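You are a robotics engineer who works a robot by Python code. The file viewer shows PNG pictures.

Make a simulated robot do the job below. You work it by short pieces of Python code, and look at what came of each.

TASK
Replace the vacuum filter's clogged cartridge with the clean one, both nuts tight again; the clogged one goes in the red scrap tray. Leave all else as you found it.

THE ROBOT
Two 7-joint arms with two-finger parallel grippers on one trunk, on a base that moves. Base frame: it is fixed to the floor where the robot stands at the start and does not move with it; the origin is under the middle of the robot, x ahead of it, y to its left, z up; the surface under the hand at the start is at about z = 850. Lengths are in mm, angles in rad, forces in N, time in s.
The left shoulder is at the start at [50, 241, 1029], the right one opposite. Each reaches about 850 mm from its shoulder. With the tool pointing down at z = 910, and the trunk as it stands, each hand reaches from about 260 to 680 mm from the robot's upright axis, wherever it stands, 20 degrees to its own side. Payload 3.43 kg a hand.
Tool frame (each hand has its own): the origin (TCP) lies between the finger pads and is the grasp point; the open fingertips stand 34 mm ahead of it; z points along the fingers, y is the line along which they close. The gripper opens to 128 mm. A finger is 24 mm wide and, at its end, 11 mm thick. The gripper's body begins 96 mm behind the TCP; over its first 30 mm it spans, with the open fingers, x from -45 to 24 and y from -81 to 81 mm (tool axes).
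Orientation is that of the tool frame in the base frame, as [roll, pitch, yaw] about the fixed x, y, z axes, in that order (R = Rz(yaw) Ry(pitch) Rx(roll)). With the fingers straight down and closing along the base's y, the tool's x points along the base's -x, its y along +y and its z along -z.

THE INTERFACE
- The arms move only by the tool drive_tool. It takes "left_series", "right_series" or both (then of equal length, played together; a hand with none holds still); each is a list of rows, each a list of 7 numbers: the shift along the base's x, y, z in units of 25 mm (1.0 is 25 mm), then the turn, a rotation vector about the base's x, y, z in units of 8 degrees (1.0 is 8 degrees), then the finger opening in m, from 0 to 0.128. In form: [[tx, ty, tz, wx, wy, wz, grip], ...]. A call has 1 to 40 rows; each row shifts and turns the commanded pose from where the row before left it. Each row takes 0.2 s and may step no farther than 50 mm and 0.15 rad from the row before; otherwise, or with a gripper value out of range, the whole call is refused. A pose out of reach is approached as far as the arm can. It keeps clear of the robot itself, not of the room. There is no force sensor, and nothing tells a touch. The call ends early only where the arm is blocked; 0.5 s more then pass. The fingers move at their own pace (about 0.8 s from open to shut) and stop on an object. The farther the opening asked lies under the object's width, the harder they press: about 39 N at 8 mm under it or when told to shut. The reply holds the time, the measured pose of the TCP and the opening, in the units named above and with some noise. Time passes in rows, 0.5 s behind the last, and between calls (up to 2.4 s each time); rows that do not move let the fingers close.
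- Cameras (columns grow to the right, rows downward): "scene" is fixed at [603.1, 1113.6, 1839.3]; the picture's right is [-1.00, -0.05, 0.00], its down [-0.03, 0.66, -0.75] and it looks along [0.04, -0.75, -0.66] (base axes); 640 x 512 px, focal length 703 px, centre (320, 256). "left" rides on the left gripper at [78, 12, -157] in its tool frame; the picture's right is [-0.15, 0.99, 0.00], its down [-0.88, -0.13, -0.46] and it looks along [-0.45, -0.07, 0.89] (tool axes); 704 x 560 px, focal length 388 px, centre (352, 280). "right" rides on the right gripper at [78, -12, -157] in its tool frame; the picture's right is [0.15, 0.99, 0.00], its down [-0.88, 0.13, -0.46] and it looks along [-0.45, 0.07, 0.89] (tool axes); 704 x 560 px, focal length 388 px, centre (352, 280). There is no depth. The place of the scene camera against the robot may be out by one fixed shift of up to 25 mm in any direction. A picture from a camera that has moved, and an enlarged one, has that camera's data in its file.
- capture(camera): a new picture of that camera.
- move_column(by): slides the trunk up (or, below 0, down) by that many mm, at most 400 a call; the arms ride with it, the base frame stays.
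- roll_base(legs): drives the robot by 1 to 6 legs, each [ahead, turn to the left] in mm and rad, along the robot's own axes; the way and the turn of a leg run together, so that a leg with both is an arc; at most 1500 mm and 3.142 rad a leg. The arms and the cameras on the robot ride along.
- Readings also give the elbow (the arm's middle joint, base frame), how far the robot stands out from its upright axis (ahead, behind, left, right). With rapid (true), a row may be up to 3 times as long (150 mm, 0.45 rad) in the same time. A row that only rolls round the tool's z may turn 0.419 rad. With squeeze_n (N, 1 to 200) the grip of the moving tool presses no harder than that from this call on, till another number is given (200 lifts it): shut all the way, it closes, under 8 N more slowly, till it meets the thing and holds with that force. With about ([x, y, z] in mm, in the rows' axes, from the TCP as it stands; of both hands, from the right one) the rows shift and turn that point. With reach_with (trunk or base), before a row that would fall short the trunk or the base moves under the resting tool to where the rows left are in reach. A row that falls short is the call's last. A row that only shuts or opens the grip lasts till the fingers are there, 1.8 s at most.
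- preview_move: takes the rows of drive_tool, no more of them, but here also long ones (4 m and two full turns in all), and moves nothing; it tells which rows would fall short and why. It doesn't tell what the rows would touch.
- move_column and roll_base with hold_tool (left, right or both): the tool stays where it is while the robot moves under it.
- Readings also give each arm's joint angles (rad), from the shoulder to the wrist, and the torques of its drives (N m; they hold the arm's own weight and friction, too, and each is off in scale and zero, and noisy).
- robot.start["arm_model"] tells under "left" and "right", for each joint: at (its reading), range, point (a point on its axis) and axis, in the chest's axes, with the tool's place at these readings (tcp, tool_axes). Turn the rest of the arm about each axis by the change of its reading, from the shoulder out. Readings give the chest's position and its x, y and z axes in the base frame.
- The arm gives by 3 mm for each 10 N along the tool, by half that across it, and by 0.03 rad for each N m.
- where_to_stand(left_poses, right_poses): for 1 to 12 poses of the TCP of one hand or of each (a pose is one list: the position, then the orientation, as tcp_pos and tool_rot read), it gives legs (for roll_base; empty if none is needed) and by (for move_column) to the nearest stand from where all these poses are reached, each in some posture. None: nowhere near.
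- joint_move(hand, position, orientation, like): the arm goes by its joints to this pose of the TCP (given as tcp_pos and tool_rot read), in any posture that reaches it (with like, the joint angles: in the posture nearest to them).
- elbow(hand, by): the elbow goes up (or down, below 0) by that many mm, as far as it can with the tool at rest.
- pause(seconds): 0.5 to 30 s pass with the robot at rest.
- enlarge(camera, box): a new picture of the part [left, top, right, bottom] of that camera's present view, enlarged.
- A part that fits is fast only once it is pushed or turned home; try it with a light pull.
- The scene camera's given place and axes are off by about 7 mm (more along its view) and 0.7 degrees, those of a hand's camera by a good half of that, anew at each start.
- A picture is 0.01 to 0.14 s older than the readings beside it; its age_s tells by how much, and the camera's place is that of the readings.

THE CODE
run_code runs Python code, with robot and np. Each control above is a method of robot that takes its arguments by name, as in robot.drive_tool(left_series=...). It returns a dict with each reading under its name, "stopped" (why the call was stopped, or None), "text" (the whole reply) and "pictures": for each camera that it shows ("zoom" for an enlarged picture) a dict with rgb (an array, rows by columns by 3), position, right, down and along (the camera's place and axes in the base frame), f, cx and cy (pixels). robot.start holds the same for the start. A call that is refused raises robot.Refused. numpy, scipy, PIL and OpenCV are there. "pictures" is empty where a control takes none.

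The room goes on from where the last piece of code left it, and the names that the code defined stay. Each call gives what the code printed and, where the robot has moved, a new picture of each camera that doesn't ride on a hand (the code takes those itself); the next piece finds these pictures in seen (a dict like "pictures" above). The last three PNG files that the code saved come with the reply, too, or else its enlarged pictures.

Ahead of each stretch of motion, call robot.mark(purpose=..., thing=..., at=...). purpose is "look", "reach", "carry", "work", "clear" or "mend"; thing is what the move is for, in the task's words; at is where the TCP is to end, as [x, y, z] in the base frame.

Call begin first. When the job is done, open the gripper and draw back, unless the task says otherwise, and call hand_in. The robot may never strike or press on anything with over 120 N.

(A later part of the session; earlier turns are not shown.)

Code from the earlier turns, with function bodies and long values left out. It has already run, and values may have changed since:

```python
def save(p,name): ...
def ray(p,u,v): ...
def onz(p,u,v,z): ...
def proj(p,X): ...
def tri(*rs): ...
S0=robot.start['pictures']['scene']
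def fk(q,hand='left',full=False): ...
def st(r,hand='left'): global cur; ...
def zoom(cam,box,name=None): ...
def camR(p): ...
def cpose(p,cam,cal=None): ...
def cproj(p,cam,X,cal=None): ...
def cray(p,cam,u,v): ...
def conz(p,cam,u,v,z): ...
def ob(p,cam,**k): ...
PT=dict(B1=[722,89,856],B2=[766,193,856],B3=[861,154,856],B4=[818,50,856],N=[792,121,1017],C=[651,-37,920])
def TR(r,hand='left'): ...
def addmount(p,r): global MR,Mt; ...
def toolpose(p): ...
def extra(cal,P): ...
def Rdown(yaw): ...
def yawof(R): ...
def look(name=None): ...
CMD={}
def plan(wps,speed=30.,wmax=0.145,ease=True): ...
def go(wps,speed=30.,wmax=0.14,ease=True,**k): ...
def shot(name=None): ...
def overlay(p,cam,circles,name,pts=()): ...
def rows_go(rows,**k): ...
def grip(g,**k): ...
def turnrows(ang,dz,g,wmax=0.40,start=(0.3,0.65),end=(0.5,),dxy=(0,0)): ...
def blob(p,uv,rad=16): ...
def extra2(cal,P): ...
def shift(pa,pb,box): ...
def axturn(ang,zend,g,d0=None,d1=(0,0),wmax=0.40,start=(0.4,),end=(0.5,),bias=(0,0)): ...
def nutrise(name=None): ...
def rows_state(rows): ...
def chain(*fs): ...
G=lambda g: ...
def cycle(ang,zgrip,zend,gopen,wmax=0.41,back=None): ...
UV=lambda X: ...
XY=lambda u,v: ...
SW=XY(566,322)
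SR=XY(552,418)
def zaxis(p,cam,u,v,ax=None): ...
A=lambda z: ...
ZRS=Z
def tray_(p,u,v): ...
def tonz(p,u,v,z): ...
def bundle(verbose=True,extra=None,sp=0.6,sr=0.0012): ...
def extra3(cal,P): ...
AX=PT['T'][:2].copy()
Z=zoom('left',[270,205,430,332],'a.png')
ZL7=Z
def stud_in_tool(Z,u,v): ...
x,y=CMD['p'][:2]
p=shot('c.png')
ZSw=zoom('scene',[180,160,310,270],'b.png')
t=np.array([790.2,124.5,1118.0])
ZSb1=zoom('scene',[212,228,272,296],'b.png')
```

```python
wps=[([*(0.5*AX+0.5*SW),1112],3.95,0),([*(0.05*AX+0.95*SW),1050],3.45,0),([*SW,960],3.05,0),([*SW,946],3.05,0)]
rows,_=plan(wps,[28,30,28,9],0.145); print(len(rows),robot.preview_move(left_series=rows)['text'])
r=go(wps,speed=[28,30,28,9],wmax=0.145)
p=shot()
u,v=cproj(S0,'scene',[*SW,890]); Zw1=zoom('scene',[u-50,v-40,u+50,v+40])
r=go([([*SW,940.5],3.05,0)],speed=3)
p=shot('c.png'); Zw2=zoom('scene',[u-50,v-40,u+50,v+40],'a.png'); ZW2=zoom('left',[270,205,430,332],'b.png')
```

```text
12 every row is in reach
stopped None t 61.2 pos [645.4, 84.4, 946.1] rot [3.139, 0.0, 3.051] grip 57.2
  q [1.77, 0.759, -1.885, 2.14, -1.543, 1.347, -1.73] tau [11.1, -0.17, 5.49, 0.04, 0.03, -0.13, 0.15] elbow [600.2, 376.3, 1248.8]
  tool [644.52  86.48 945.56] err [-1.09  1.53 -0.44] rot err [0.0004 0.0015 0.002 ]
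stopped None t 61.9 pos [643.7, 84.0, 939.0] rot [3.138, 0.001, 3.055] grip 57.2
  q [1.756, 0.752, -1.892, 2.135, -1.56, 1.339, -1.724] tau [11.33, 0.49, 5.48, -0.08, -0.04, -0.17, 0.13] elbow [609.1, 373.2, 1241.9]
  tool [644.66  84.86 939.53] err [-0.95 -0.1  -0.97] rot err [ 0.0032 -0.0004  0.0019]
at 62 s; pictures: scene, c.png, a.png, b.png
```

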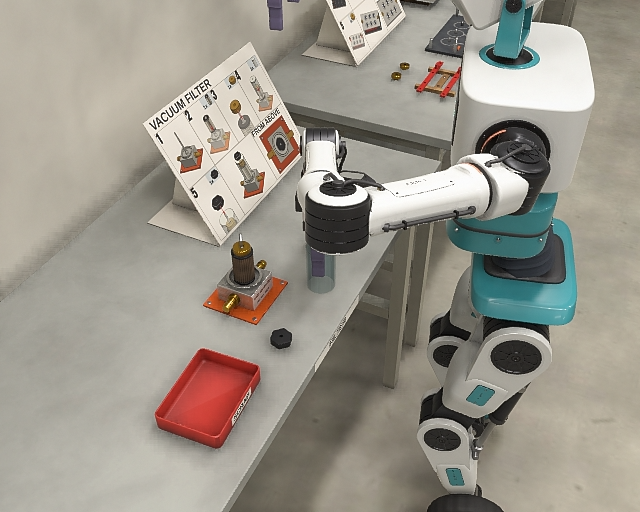

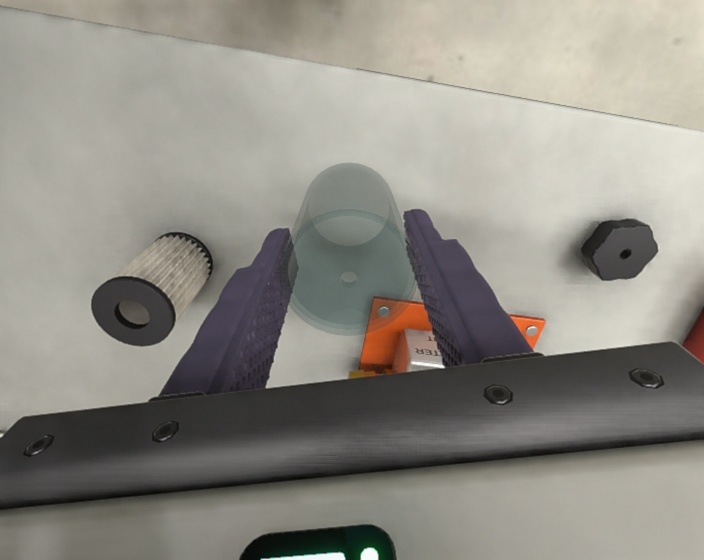

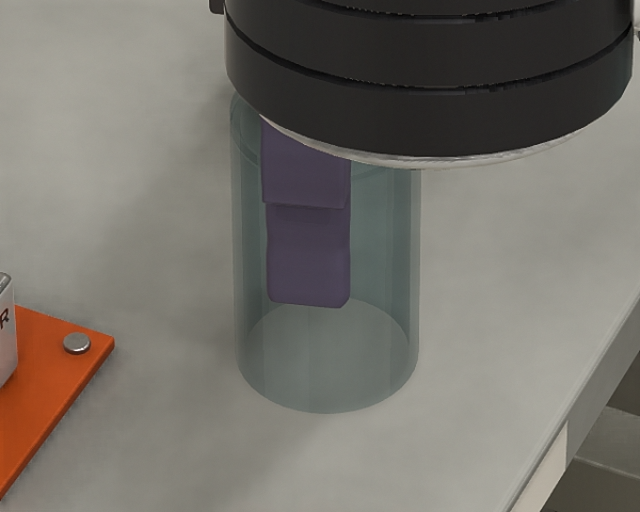

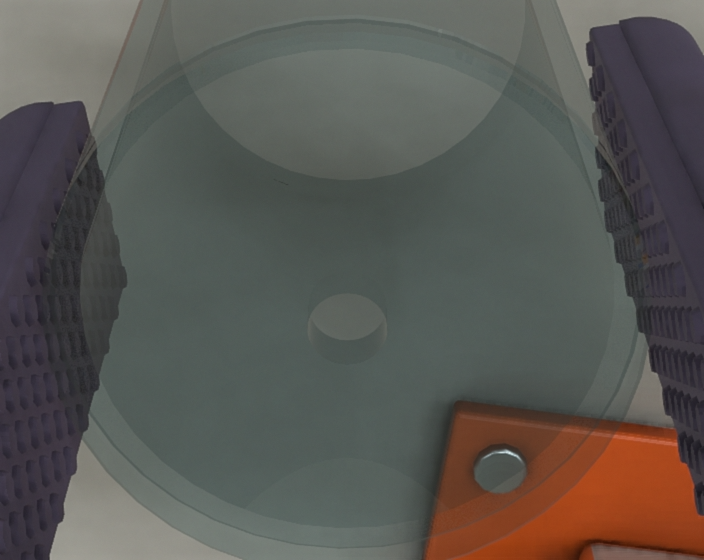

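```python
print(shift(Zw1,Zw2,(255,270,360,320)), cproj(Zw2,'scene',[*SW,871])-cproj(Zw2,'scene',[*SW,872]))
print('bowl bottom',zaxis(Zw2,'scene',328,354,np.array([644.3,84.4])))
r=go([([*SW,938],3.05,0)],speed=3)
p=shot(); Zw3=zoom('scene',[u-50,v-40,u+50,v+40]); print(shift(Zw2,Zw3,(255,270,360,320)))
```

```text
(np.float32(-0.7878723), np.float32(13.045837), 0.9690456390380859) [0.00400313 2.36650788]
bowl bottom (np.float64(847.87), np.float64(0.15))
stopped None t 62.7 pos [644.2, 84.0, 938.9] rot [3.139, 0.0, 3.045] grip 57.2
  q [1.768, 0.75, -1.908, 2.133, -1.557, 1.326, -1.735] tau [9.43, -0.39, 4.49, -0.65, -0.2, -0.05, 0.05] elbow [606.6, 372.9, 1246.6]
  tool [645.77  85.33 939.95] err [0.16 0.37 1.95] rot err [-0.0001 -0.0004 -0.0051]
(np.float32(-1.827774), np.float32(0.29318237), 0.9845249056816101)
at 63 s; pictures: scene, 147_zoom.png
```

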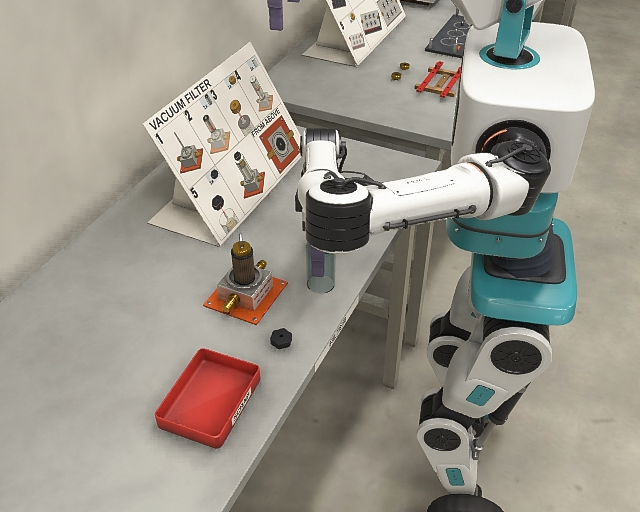

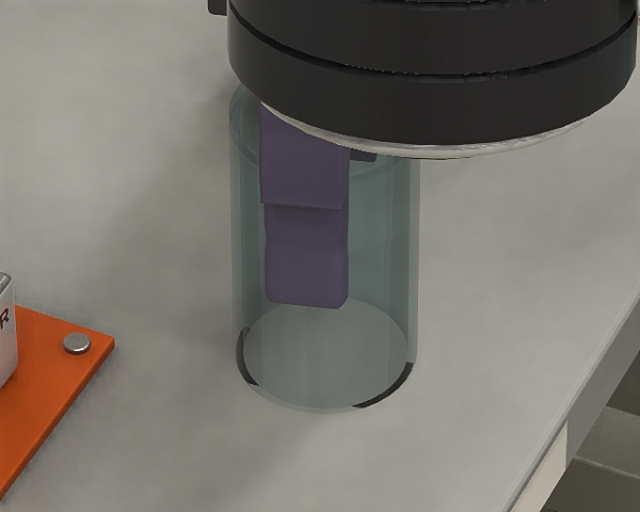

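```python
BOWL=dict(cmd=np.array([*SW,940.3]),yaw=3.05,meas=np.array([644.6,84.5,939.4]))
print('brass top',zaxis(ZSb1,'scene',316,138),zaxis(ZRS,'right',336,250))
A=lambda z:[AX[0],AX[1],z]
overlay(ZSb1,'scene',[(A(975.3),17),(A(963.5),17),(A(963.5),21),(A(895),21),(A(901),30),(A(901),35)],'b.png')
robot.mark(purpose='clear',thing='bowl',at=[*SW,1000])
r=rows_go([[0,0,2/25,0,0,0,0.0]]+G(76))
p=shot(); ZW3=zoom('left',[270,205,430,332])
robot.mark(purpose='reach',thing='brass nut',at=[*AX,1000])
r=go([([*SW,996],3.05,76),([*(0.3*AX+0.7*SW),1040],2.85,66),([*(0.8*AX+0.2*SW),1052],2.6,54),([*AX,1030],2.5,52)],speed=[24,30,30,22],wmax=0.145)
p=shot('c.png'); ZL8=zoom('left',[290,185,410,281],'a.png')
print(cproj(ZL8,'left',PT['T']))
```

```text
brass top (np.float64(975.46), np.float64(0.06)) (np.float64(975.16), np.float64(0.2))
stopped None t 63.3 pos [647.5, 86.0, 939.2] rot [3.139, 0.0, 3.045] grip 76.1
  q [1.768, 0.754, -1.908, 2.136, -1.559, 1.326, -1.737] tau [10.28, 0.2, 5.46, -0.18, 0.02, -0.07, 0.13] elbow [603.4, 373.7, 1248.3]
  tool [644.93  85.56 939.1 ] err [-0.69  0.6  -0.9 ] rot err [-0.0006 -0.0021 -0.0062]
stopped None t 65.7 pos [791.2, 125.0, 1028.1] rot [-3.136, -0.002, 2.497] grip 53.6
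  q [1.84, 0.712, -1.775, 1.564, -1.363, 1.546, -2.81] tau [13.84, -0.13, 5.96, -0.87, -0.03, -0.17, 0.14] elbow [607.9, 363.9, 1268.0]
  tool [ 791.02  126.44 1028.6 ] err [-0.09  1.92 -1.4 ] rot err [-0.004   0.006  -0.0025]
[329.28584232 392.32502955]
at 66 s; pictures: scene, b.png, c.png, a.png
```

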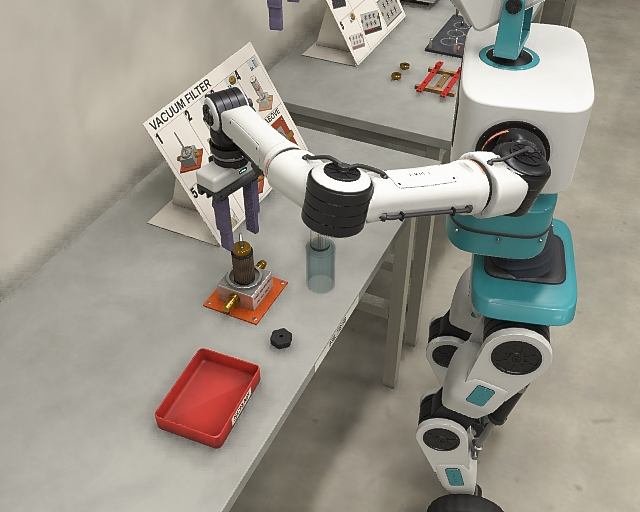

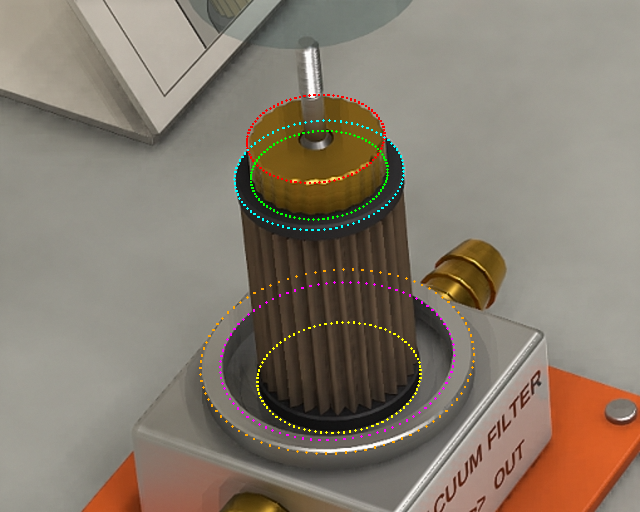

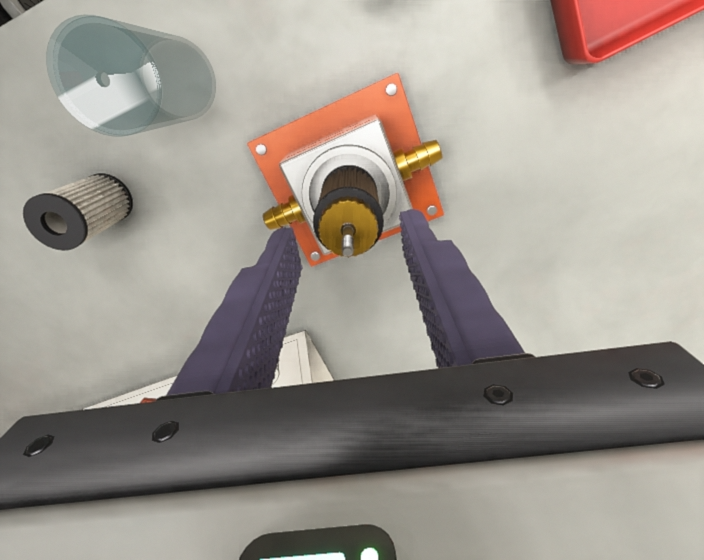

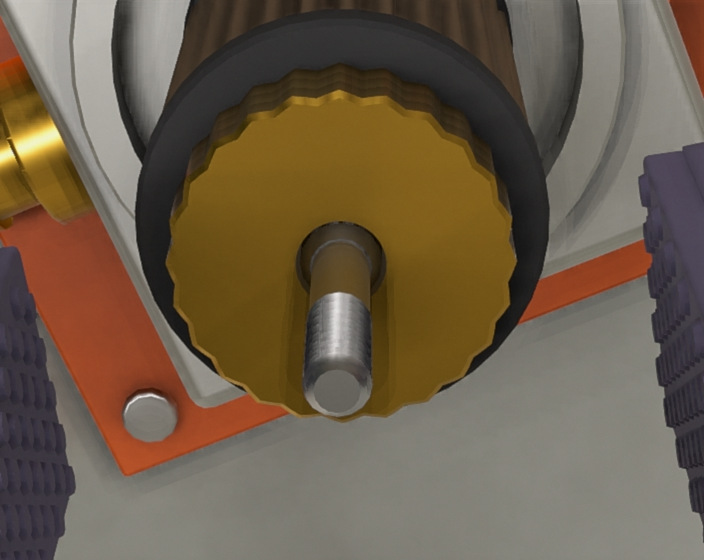

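```python
print(stud_in_tool(ZL8,337,391))
BIAS=(0,-1.0)
r=go([([AX[0]+BIAS[0],AX[1]+BIAS[1],1001.5],2.5,46)],speed=15)
r=grip(0)
p=shot(); ZL9=zoom('left',[290,205,410,301],'a.png'); ZSr0=zoom('scene',[210,215,280,271],'b.png')
t,R=toolpose(p)
tips=[t+R@np.array([sx*12,sy*17.5,34]) for sx in (1,-1) for sy in (1,-1)]
overlay(ZSr0,'scene',[(A(975.3),17),(A(964.5),21)],'b.png',tips)
print(cproj(ZL9,'left',PT['T']))
```

```text
[-1.14888138 -0.63718544 22.63374983]
stopped None t 66.8 pos [791.7, 123.3, 1001.2] rot [-3.138, 0.0, 2.497] grip 46.4
  q [1.789, 0.71, -1.789, 1.573, -1.401, 1.497, -2.801] tau [13.68, 0.12, 5.89, -0.68, 0.01, -0.16, 0.15] elbow [614.1, 362.4, 1256.2]
stopped None t 67.8 pos [791.6, 123.1, 1001.2] rot [-3.138, 0.0, 2.497] grip 32.1
  q [1.789, 0.71, -1.789, 1.573, -1.401, 1.496, -2.801] tau [13.48, -0.06, 6.16, -1.24, 0.1, 0.0, -0.05] elbow [614.1, 362.4, 1256.2]
  tool [ 791.15  123.92 1000.3 ] err [ 0.04  0.41 -1.2 ] rot err [-0.0026  0.0034 -0.0006]
[345.85813324 405.37238632]
at 68 s; pictures: scene, a.png, b.png
```

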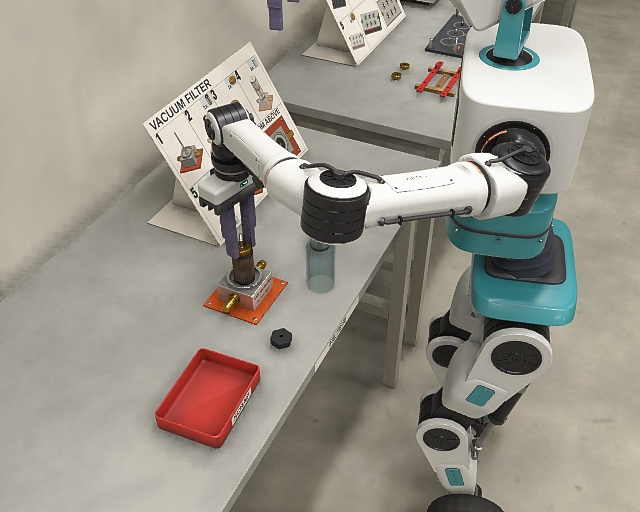

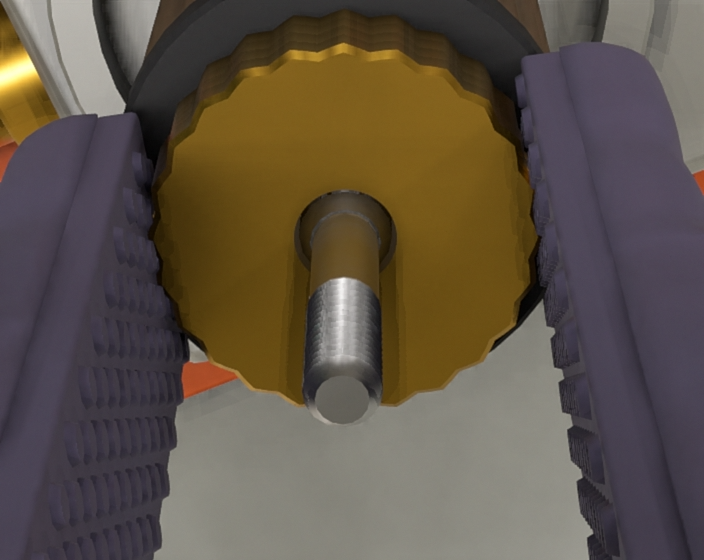

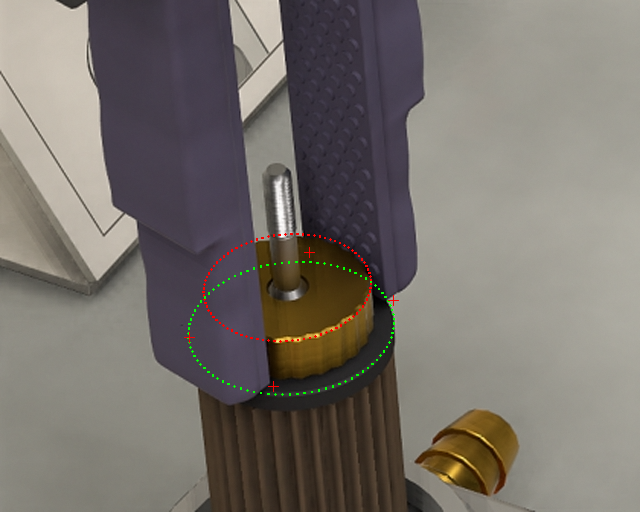

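```python
d=stud_in_tool(ZL9,343,400); print(d)
robot.mark(purpose='work',thing='brass nut (unscrew)',at=[*AX,1003])
SB_=5.55
rows=axturn(SB_,1003.8,0,d1=d[:2]*0.7,bias=BIAS,start=(0.15,0.3,0.6),wmax=0.41)
print(robot.preview_move(left_series=rows)['text'])
r=rows_go(rows)
p=shot(); ZL10=zoom('left',[290,205,410,301],'a.png'); ZSr1=zoom('scene',[210,215,280,271],'b.png')
print(shift(ZSr0,ZSr1,(275,320,345,385)))
```

```text
[ 0.6352766   0.2545778  -4.96758502]
every row is in reach
stopped None t 71.4 pos [792.3, 121.9, 1001.3] rot [-3.139, 0.006, 1.767] grip 32.1
  q [2.049, 0.621, -2.187, 1.58, -1.168, 1.265, 2.688] tau [14.8, 0.29, 5.04, -2.39, -0.32, 0.54, 0.15] elbow [600.2, 342.7, 1318.7]
  tool [ 790.88  124.38 1002.01] err [-0.15  1.33 -1.79] rot err [-0.0041  0.0029 -0.0004]
(np.float32(3.3883667), np.float32(-4.647705), 0.8725302219390869)
at 71 s; pictures: scene, a.png, b.png
```

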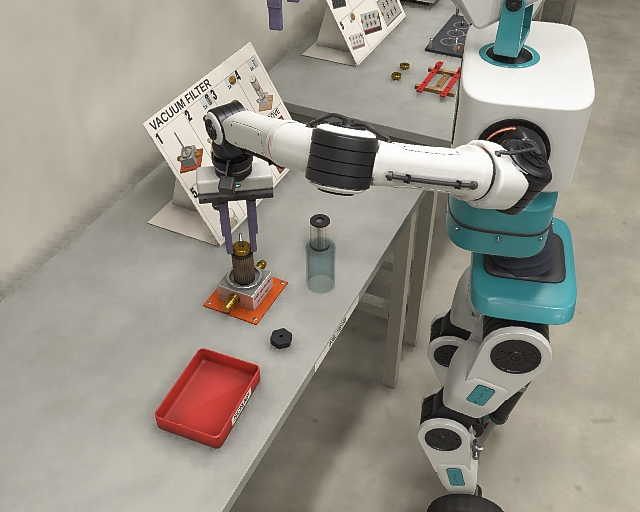

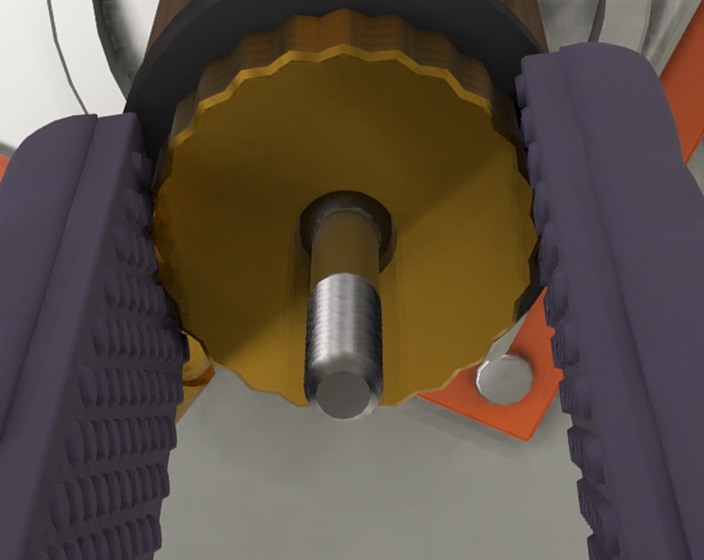

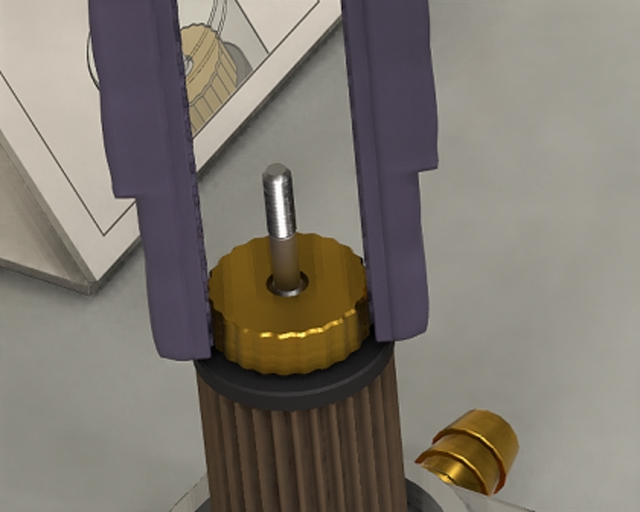

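```python
def brassedge(Z):
    im=np.asarray(Z['rgb']).astype(float); m=(im[...,0]>1.1*im[...,1]*0.95)&(im[...,2]<0.55*im[...,1])&(im[...,0]>35)
    m[:170]=0; m[400:]=0
    top=np.mean([np.nonzero(m[:,c])[0].min() for c in range(305,345)])
    bot=np.mean([np.nonzero(m[:,c])[0].max() for c in range(275,335)])
    return top,bot
print(brassedge(ZSr0),brassedge(ZSr1)); E1=np.array(brassedge(ZSr1))
r=rows_go(cycle(SB_,1002.6,1005.6,44))
p=shot(); ZL10=zoom('left',[290,205,410,301],'a.png'); ZSr=zoom('scene',[210,215,280,271],'b.png')
print('rise',1.1+(E1-brassedge(ZSr))/3.8)
```

```text
(np.float64(243.725), np.float64(374.26666666666665)) (np.float64(238.225), np.float64(370.9166666666667))
stopped None t 79.4 pos [791.1, 122.0, 1001.6] rot [-3.141, 0.003, 1.764] grip 32.6
  q [2.049, 0.63, -2.173, 1.585, -1.176, 1.279, 2.691] tau [16.68, -0.41, 5.99, -3.0, -0.26, 0.33, 0.15] elbow [604.7, 345.7, 1315.8]
  tool [ 790.86  124.32 1002.38] err [-0.26  0.8  -3.22] rot err [-0.0014 -0.0019 -0.0016]
rise [2.16578947 2.17017544]
at 79 s; pictures: scene, a.png, b.png
```

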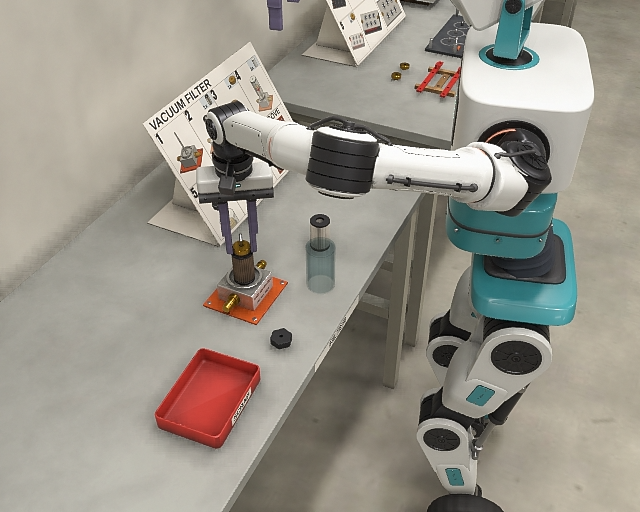

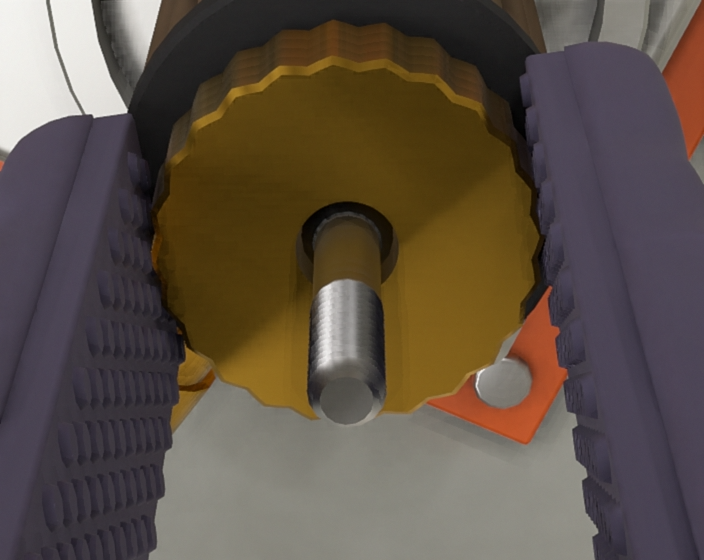

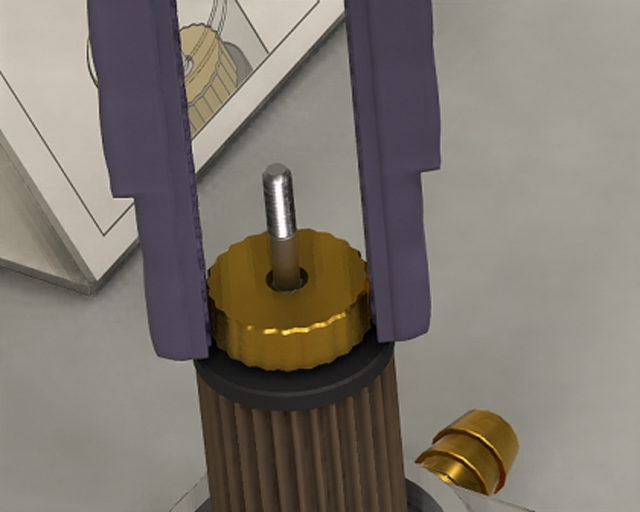

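```python
rise=2.18; nstroke=2
for i in range(3):
    r=rows_go(cycle(SB_,1002.2+rise,1002.2+rise+3.2,44)); nstroke+=1
    p=shot(); ZSr=zoom('scene',[210,215,280,271],'b.png')
    new=np.mean(1.1+(E1-brassedge(ZSr))/3.8); print('stroke',nstroke,'rise',new)
    dev=new-rise-1.1; rise=new
    if abs(dev)>0.35 or r['stopped']: break
ZL10=zoom('left',[290,205,410,301],'a.png')
```

```text
stopped None t 87.6 pos [790.2, 123.3, 1004.5] rot [3.139, 0.001, 1.764] grip 32.4
  q [2.056, 0.632, -2.173, 1.588, -1.176, 1.283, 2.691] tau [14.28, -0.67, 5.57, -1.4, 0.51, 0.39, 0.14] elbow [598.0, 346.2, 1316.4]
  tool [ 789.14  125.98 1005.08] err [-1.98  2.46 -2.5 ] rot err [-0.0016 -0.0021 -0.0038]
stroke 3 rise 3.2304824561403542
stopped None t 95.8 pos [790.4, 124.2, 1004.9] rot [-3.14, 0.001, 1.762] grip 32.8
  q [2.033, 0.635, -2.149, 1.58, -1.19, 1.297, 2.693] tau [16.04, -0.28, 6.34, -2.34, 0.08, 0.13, 0.17] elbow [600.1, 347.1, 1315.8]
  tool [ 790.47  123.35 1005.04] err [-0.65 -0.17 -3.59] rot err [-0.0013  0.0019 -0.0032]
stroke 4 rise 4.301754385964914
stopped None t 104.0 pos [791.0, 123.2, 1007.4] rot [3.139, 0.0, 1.764] grip 32.8
  q [2.047, 0.634, -2.155, 1.583, -1.183, 1.295, 2.695] tau [13.87, -0.93, 5.46, -2.51, 0.08, -0.11, 0.11] elbow [600.6, 345.2, 1316.3]
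  tool [ 790.85  124.45 1006.22] err [-0.27  0.93 -3.48] rot err [ 0.0009 -0.0021 -0.0025]
stroke 5 rise 7.514473684210527
at 104 s; pictures: scene, b.png, a.png
```

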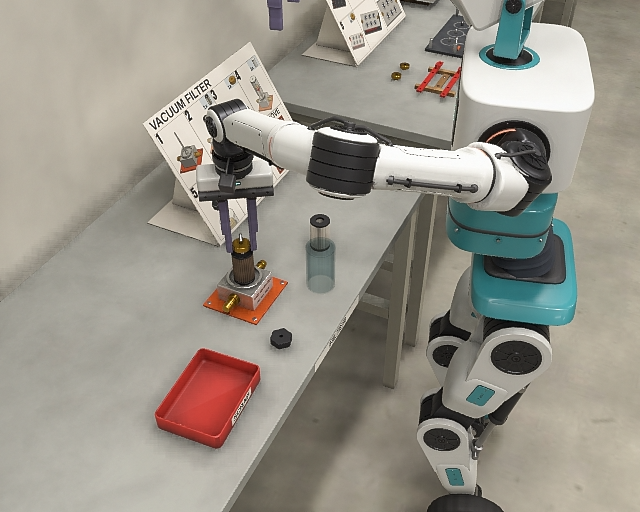

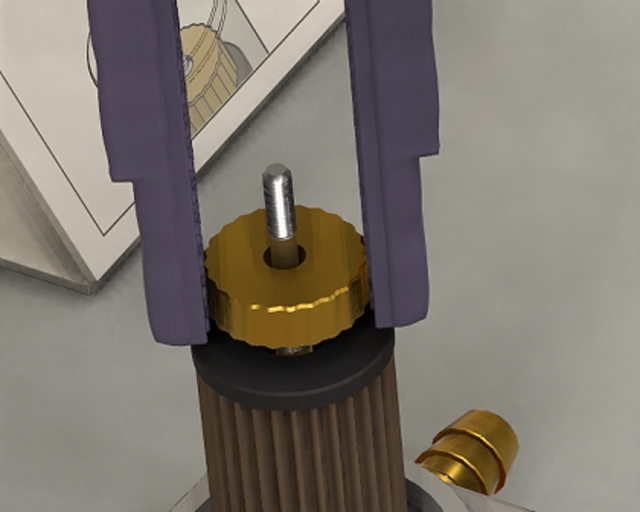

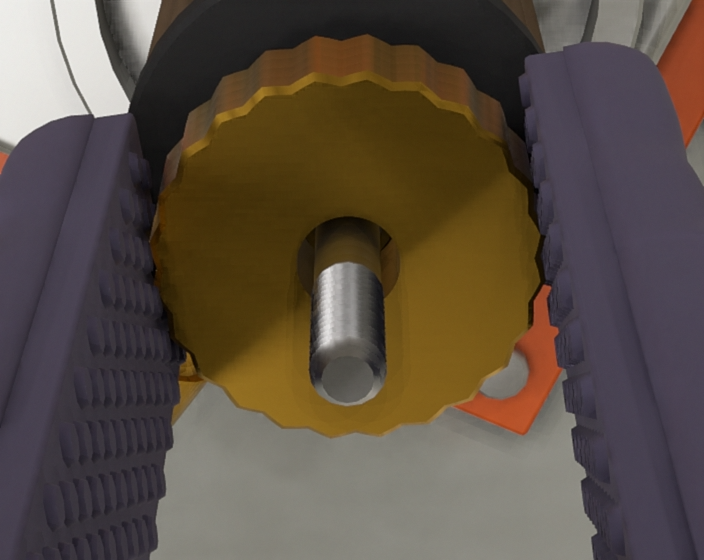

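```python
FREE_BRASS=dict(CMD); ZFB=ZL10
robot.mark(purpose='carry',thing='brass nut',at=[*SR,885])
x,y=CMD['p'][:2]
wps=[([x,y,1056],CMD['yaw'],0),([*(0.35*AX+0.65*SR),1048],7.7,0),([*SR,990],7.4,0),([*SR,900],7.1,0),([*SR,889],7.1,0)]
sp=[11,28,30,28,8]
rows,_=plan(wps,sp,0.145); print(len(rows),robot.preview_move(left_series=rows)['text'])
r=go(wps,speed=sp,wmax=0.145)
p=shot('c.png'); u,v=cproj(S0,'scene',[*SR,865]); Zq1=zoom('scene',[u-35,v-28,u+35,v+28],'a.png'); ZQ1=zoom('left',[290,205,410,301],'b.png')
```

```text
16 every row is in reach
stopped None t 107.6 pos [667.9, 179.9, 884.7] rot [3.14, 0.003, 0.813] grip 32.8
  q [1.827, 0.991, -2.178, 2.103, -1.648, 1.161, 2.046] tau [10.29, -0.43, 5.26, 0.35, 0.03, -0.07, 0.13] elbow [560.0, 433.5, 1241.1]
  tool [668.85 183.08 886.75] err [ 0.02  3.92 -2.25] rot err [-0.003  -0.0002 -0.0031]
at 108 s; pictures: scene, c.png, a.png, b.png
```

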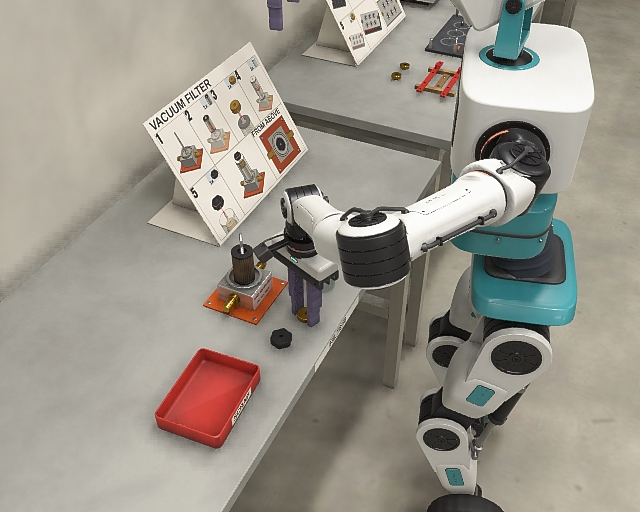

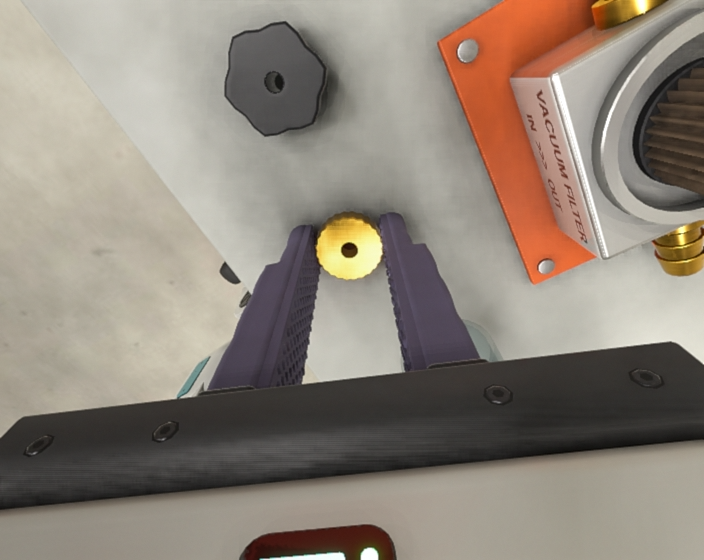

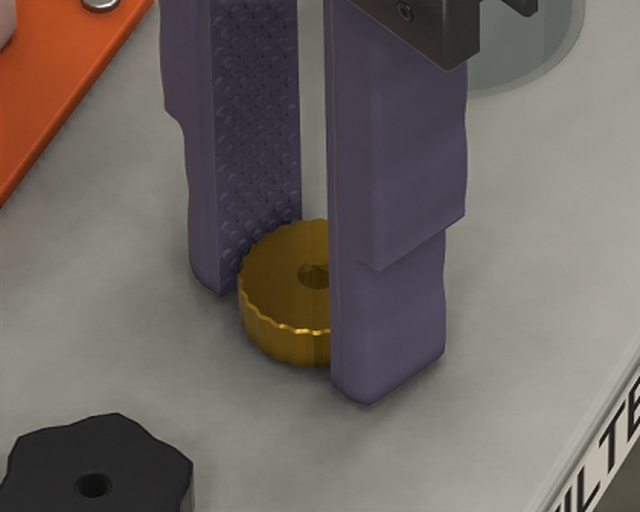

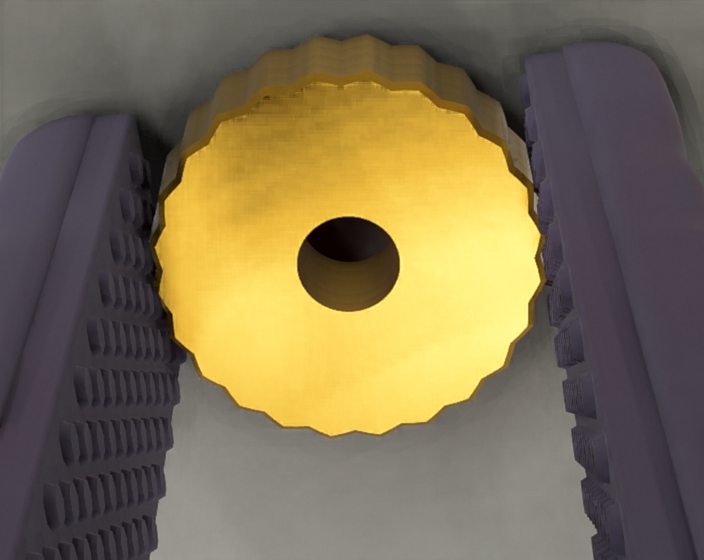

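```python
r=go([([*SR,885.5],7.1,0)],speed=3.6)
p=shot(); Zq2=zoom('scene',[u-35,v-28,u+35,v+28],'a.png'); ZQ2=zoom('left',[290,205,410,301],'b.png')
print(shift(Zq1,Zq2,(245,290,325,360)),shift(Zq1,Zq2,(340,220,460,290)))
```

```text
stopped None t 108.0 pos [668.9, 180.7, 884.8] rot [3.141, 0.0, 0.814] grip 32.8
  q [1.822, 0.988, -2.178, 2.1, -1.651, 1.161, 2.047] tau [8.53, -0.78, 4.27, 0.2, -0.09, -0.39, 0.13] elbow [558.6, 435.2, 1240.0]
  tool [668.51 181.39 884.96] err [-0.31  2.23 -0.54] rot err [ 0.0007 -0.0003 -0.0024]
(np.float32(0.62760925), np.float32(2.8988647), 0.9661014080047607) (np.float32(0.21524048), np.float32(2.7355347), 0.9930413961410522)
at 108 s; pictures: scene, a.png, b.png
```

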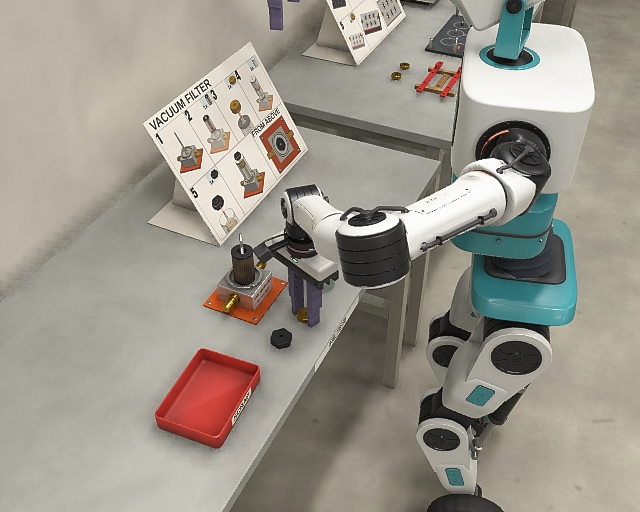

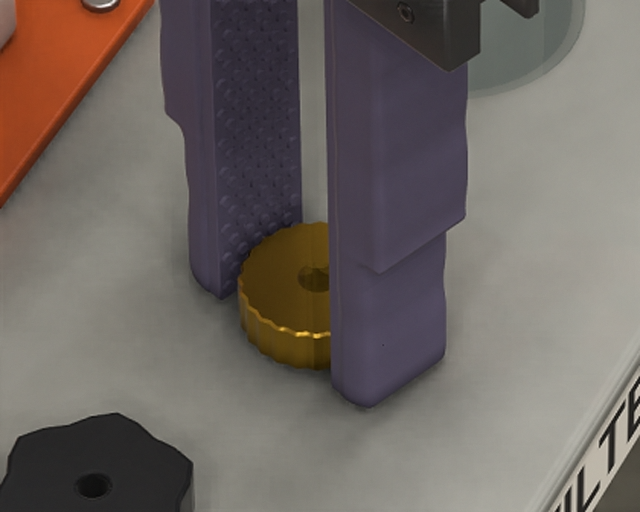

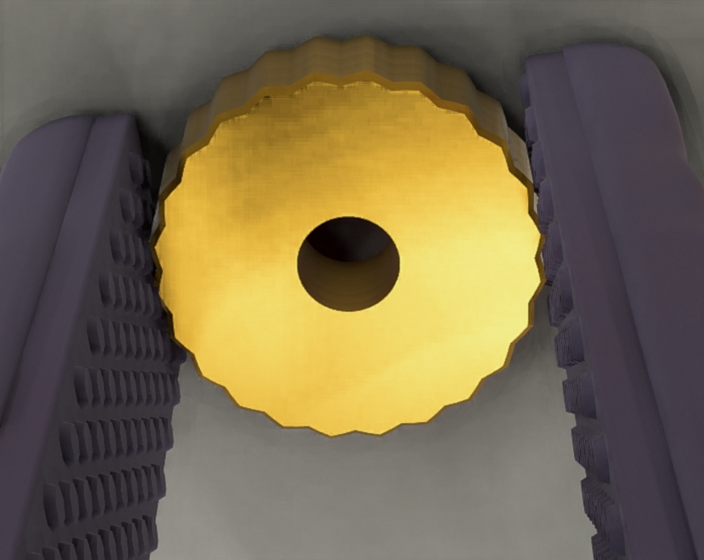

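```python
BRASS=dict(cmd=np.array([*SR,887.8]),yaw=7.1,meas=np.array([668.7,181.0,884.9]))
robot.mark(purpose='clear',thing='brass nut',at=[*SR,925])
r=rows_go([[0,0,2.5/25,0,0,0,0.0]]+G(48))
p=shot(); ZQ3=zoom('left',[290,205,410,301])
robot.mark(purpose='reach',thing='clogged cartridge',at=[*AX,962])
x,y=AX+BIAS
r=go([([*SR,925],7.12,48),([*(0.2*AX+0.8*SR),1015],7.35,56),([*(0.7*AX+0.3*SR),1052],7.55,62),([x,y,1040],7.7,62),([x,y,1005],7.7,62)],speed=[20,32,32,26,22],wmax=0.145)
p=shot('c.png'); ZC0=zoom('left',[280,180,420,292],'a.png'); ZSc0=zoom('scene',[212,228,272,296],'b.png')
print(cproj(ZC0,'left',PT['T']))
```

```text
stopped None t 108.9 pos [667.4, 180.2, 883.2] rot [3.141, 0.0, 0.814] grip 47.7
  q [1.824, 0.99, -2.178, 2.105, -1.653, 1.162, 2.053] tau [9.4, -0.63, 5.06, 0.07, 0.11, -0.08, 0.07] elbow [558.6, 435.2, 1240.0]
  tool [665.82 180.84 883.81] err [-3.01  1.68 -4.19] rot err [ 0.0011  0.0012 -0.0024]
stopped None t 111.7 pos [790.4, 122.2, 1001.8] rot [-3.139, 0.004, 1.409] grip 61.8
  q [1.941, 0.674, -2.011, 1.58, -1.276, 1.375, 2.368] tau [13.61, -0.21, 5.57, -1.35, -0.05, -0.17, 0.16] elbow [607.2, 357.6, 1290.1]
  tool [ 790.65  124.74 1002.59] err [-0.47  1.22 -2.41] rot err [-0.002   0.0033 -0.0065]
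[351.09190283 469.68851208]
at 112 s; pictures: scene, c.png, a.png, b.png
```

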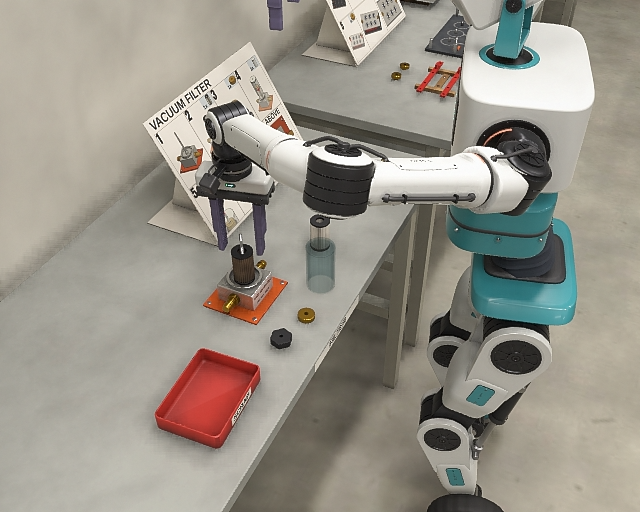

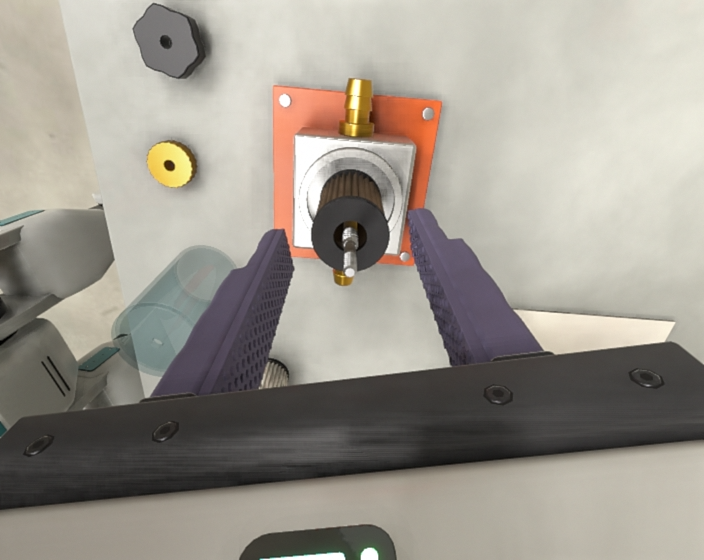

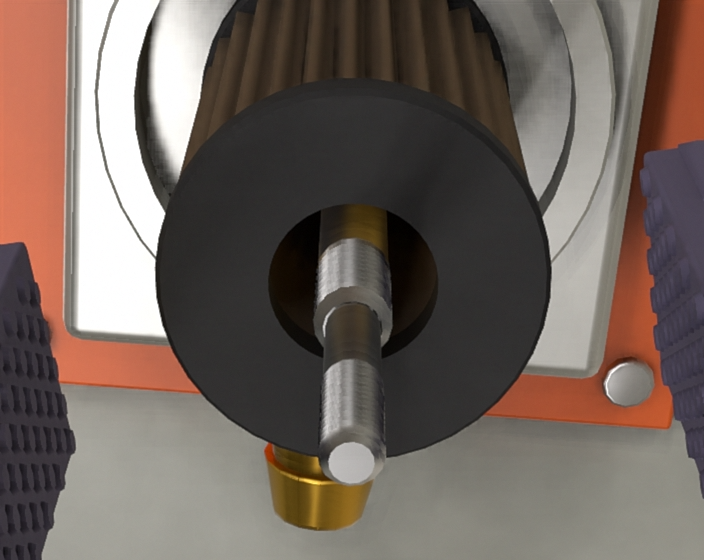

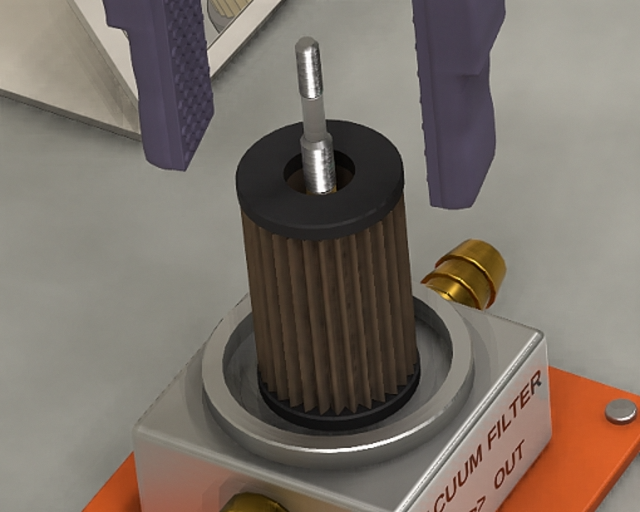

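```python
print(stud_in_tool(ZC0,351,463),'old top',zaxis(ZSc0,'scene',320,172))
r=go([([x,y,964],7.7,56)],speed=18)
r=grip(0,squeeze_n=25); p=shot(); ZC1=zoom('left',[270,190,430,318],'a.png'); OLD0=(toolpose(p)[0],cur['left_tcp_pos'])
robot.mark(purpose='work',thing='clogged cartridge (pull off)',at=[*AX,1092])
r=go([([x,y,982],7.7,0),([x,y,1092],7.7,0)],speed=[7,20])
p=shot('c.png'); ZC2=zoom('left',[270,190,430,318]); ZSc1=zoom('scene',[180,190,310,300],'b.png')
```

```text
[ 0.68619835  0.6081734  -3.52316173] old top (np.float64(964.37), np.float64(0.23))
stopped None t 112.7 pos [791.2, 124.4, 961.6] rot [-3.139, 0.004, 1.409] grip 56.8
  q [1.866, 0.67, -2.035, 1.581, -1.33, 1.299, 2.381] tau [14.04, -0.63, 5.8, -1.23, -0.05, -0.15, 0.14] elbow [612.6, 351.3, 1271.4]
stopped None t 114.2 pos [791.2, 124.3, 961.6] rot [-3.139, 0.004, 1.409] grip 39.9
  q [1.866, 0.672, -2.035, 1.581, -1.33, 1.299, 2.381] tau [13.88, -0.39, 5.69, -1.25, -0.01, -0.08, 0.12] elbow [612.6, 351.3, 1271.4]
  tool [790.48 124.78 960.09] err [-0.64  1.26 -3.91] rot err [-0.0022  0.0047 -0.0061]
stopped None t 116.7 pos [790.4, 125.8, 1087.5] rot [-3.139, 0.004, 1.409] grip 39.9
  q [2.072, 0.66, -1.95, 1.511, -1.175, 1.545, 2.328] tau [13.37, -1.6, 5.83, -2.09, 0.01, -0.06, 0.16] elbow [591.6, 352.9, 1325.1]
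  tool [ 790.66  125.45 1087.85] err [-0.46  1.93 -4.15] rot err [-0.0024  0.0031 -0.0056]
at 117 s; pictures: scene, a.png, c.png, b.png
```

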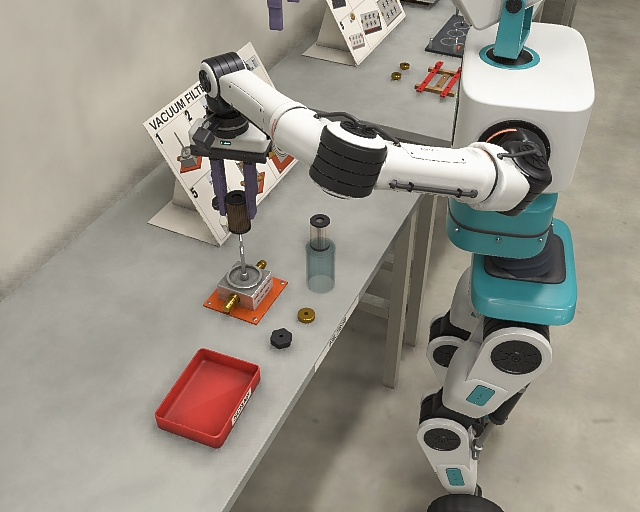

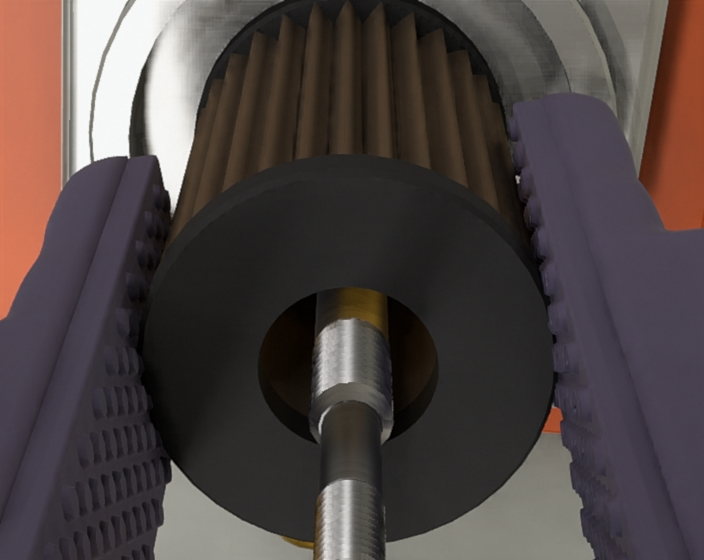

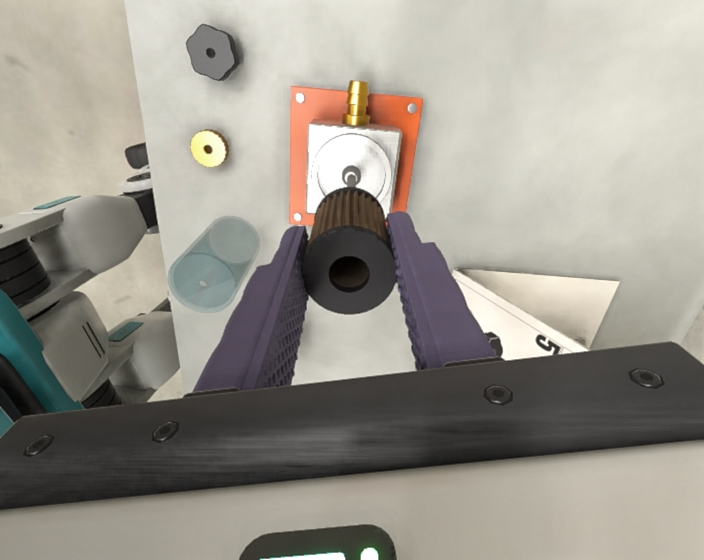

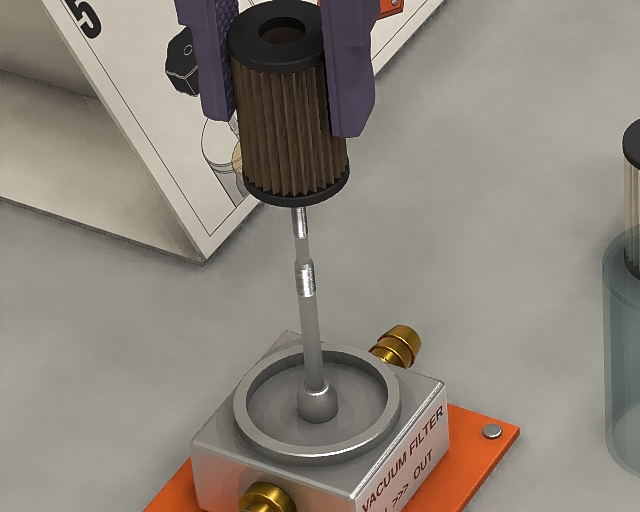

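```python
ST=XY(606,657); print(ST)
robot.mark(purpose='carry',thing='clogged cartridge to the red scrap tray',at=[*ST,919])
wps=[([*(0.6*AX+0.4*ST),1085],7.55,0),([*(0.08*AX+0.92*ST),1020],7.3,0),([*ST,950],7.15,0),([*ST,926],7.15,0)]
sp=[32,34,28,14]
rows,_=plan(wps,sp,0.145); print(len(rows),robot.preview_move(left_series=rows)['text'])
r=go(wps,speed=sp,wmax=0.145)
p=shot('c.png'); u,v=cproj(S0,'scene',[*ST,885]); Zt1=zoom('scene',[u-65,v-52,u+65,v+52],'a.png')
```

```text
[808.91579482 380.18447745]
13 every row is in reach
stopped None t 119.7 pos [808.1, 380.1, 923.2] rot [-3.138, 0.003, 0.868] grip 39.9
  q [1.838, 1.119, -2.112, 1.368, -1.391, 1.306, 1.21] tau [11.6, -1.61, 5.79, -0.88, -0.05, -0.16, 0.14] elbow [527.1, 459.9, 1233.9]
  tool [808.14 381.42 923.1 ] err [-0.78  1.24 -2.9 ] rot err [ 0.0013  0.003  -0.0002]
at 120 s; pictures: scene, c.png, a.png
```

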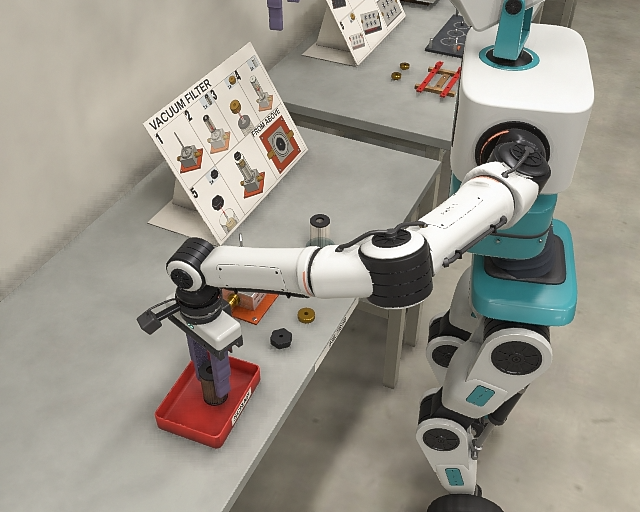

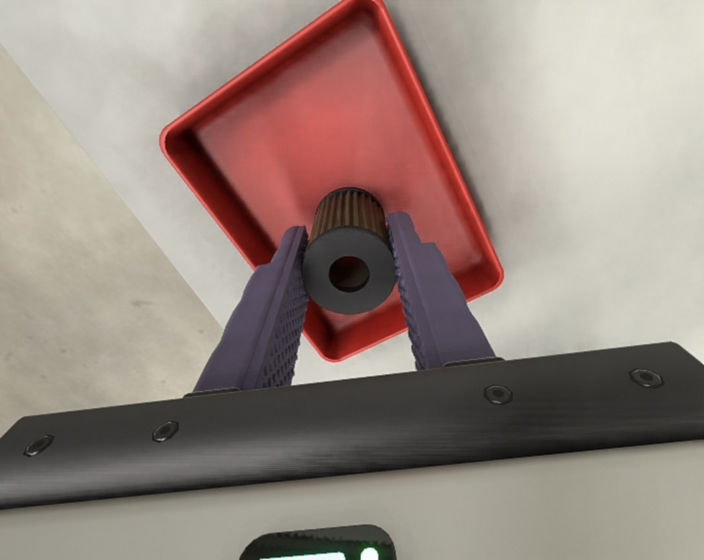

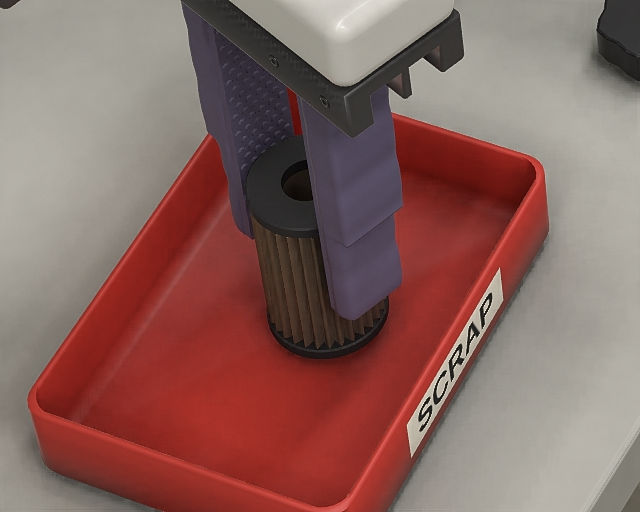

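```python
r=go([([*ST,919.5],7.15,0)],speed=3.5)
p=shot(); Zt2=zoom('scene',[u-65,v-52,u+65,v+52],'a.png')
print(shift(Zt1,Zt2,(265,290,345,360)), cproj(Zt2,'scene',[*ST,871])-cproj(Zt2,'scene',[*ST,872]))
```

```text
stopped None t 120.4 pos [809.1, 379.3, 919.8] rot [-3.139, 0.001, 0.869] grip 39.9
  q [1.827, 1.115, -2.112, 1.365, -1.391, 1.297, 1.21] tau [8.52, -2.48, 4.55, -0.94, 0.16, -0.39, 0.09] elbow [533.1, 458.3, 1234.5]
  tool [807.66 379.87 919.48] err [-1.26 -0.31 -0.02] rot err [-0.0004  0.0028  0.0026]
(np.float32(1.834137), np.float32(2.8093262), 0.9059875011444092) [0.29006713 1.84137431]
at 120 s; pictures: scene, a.png
```

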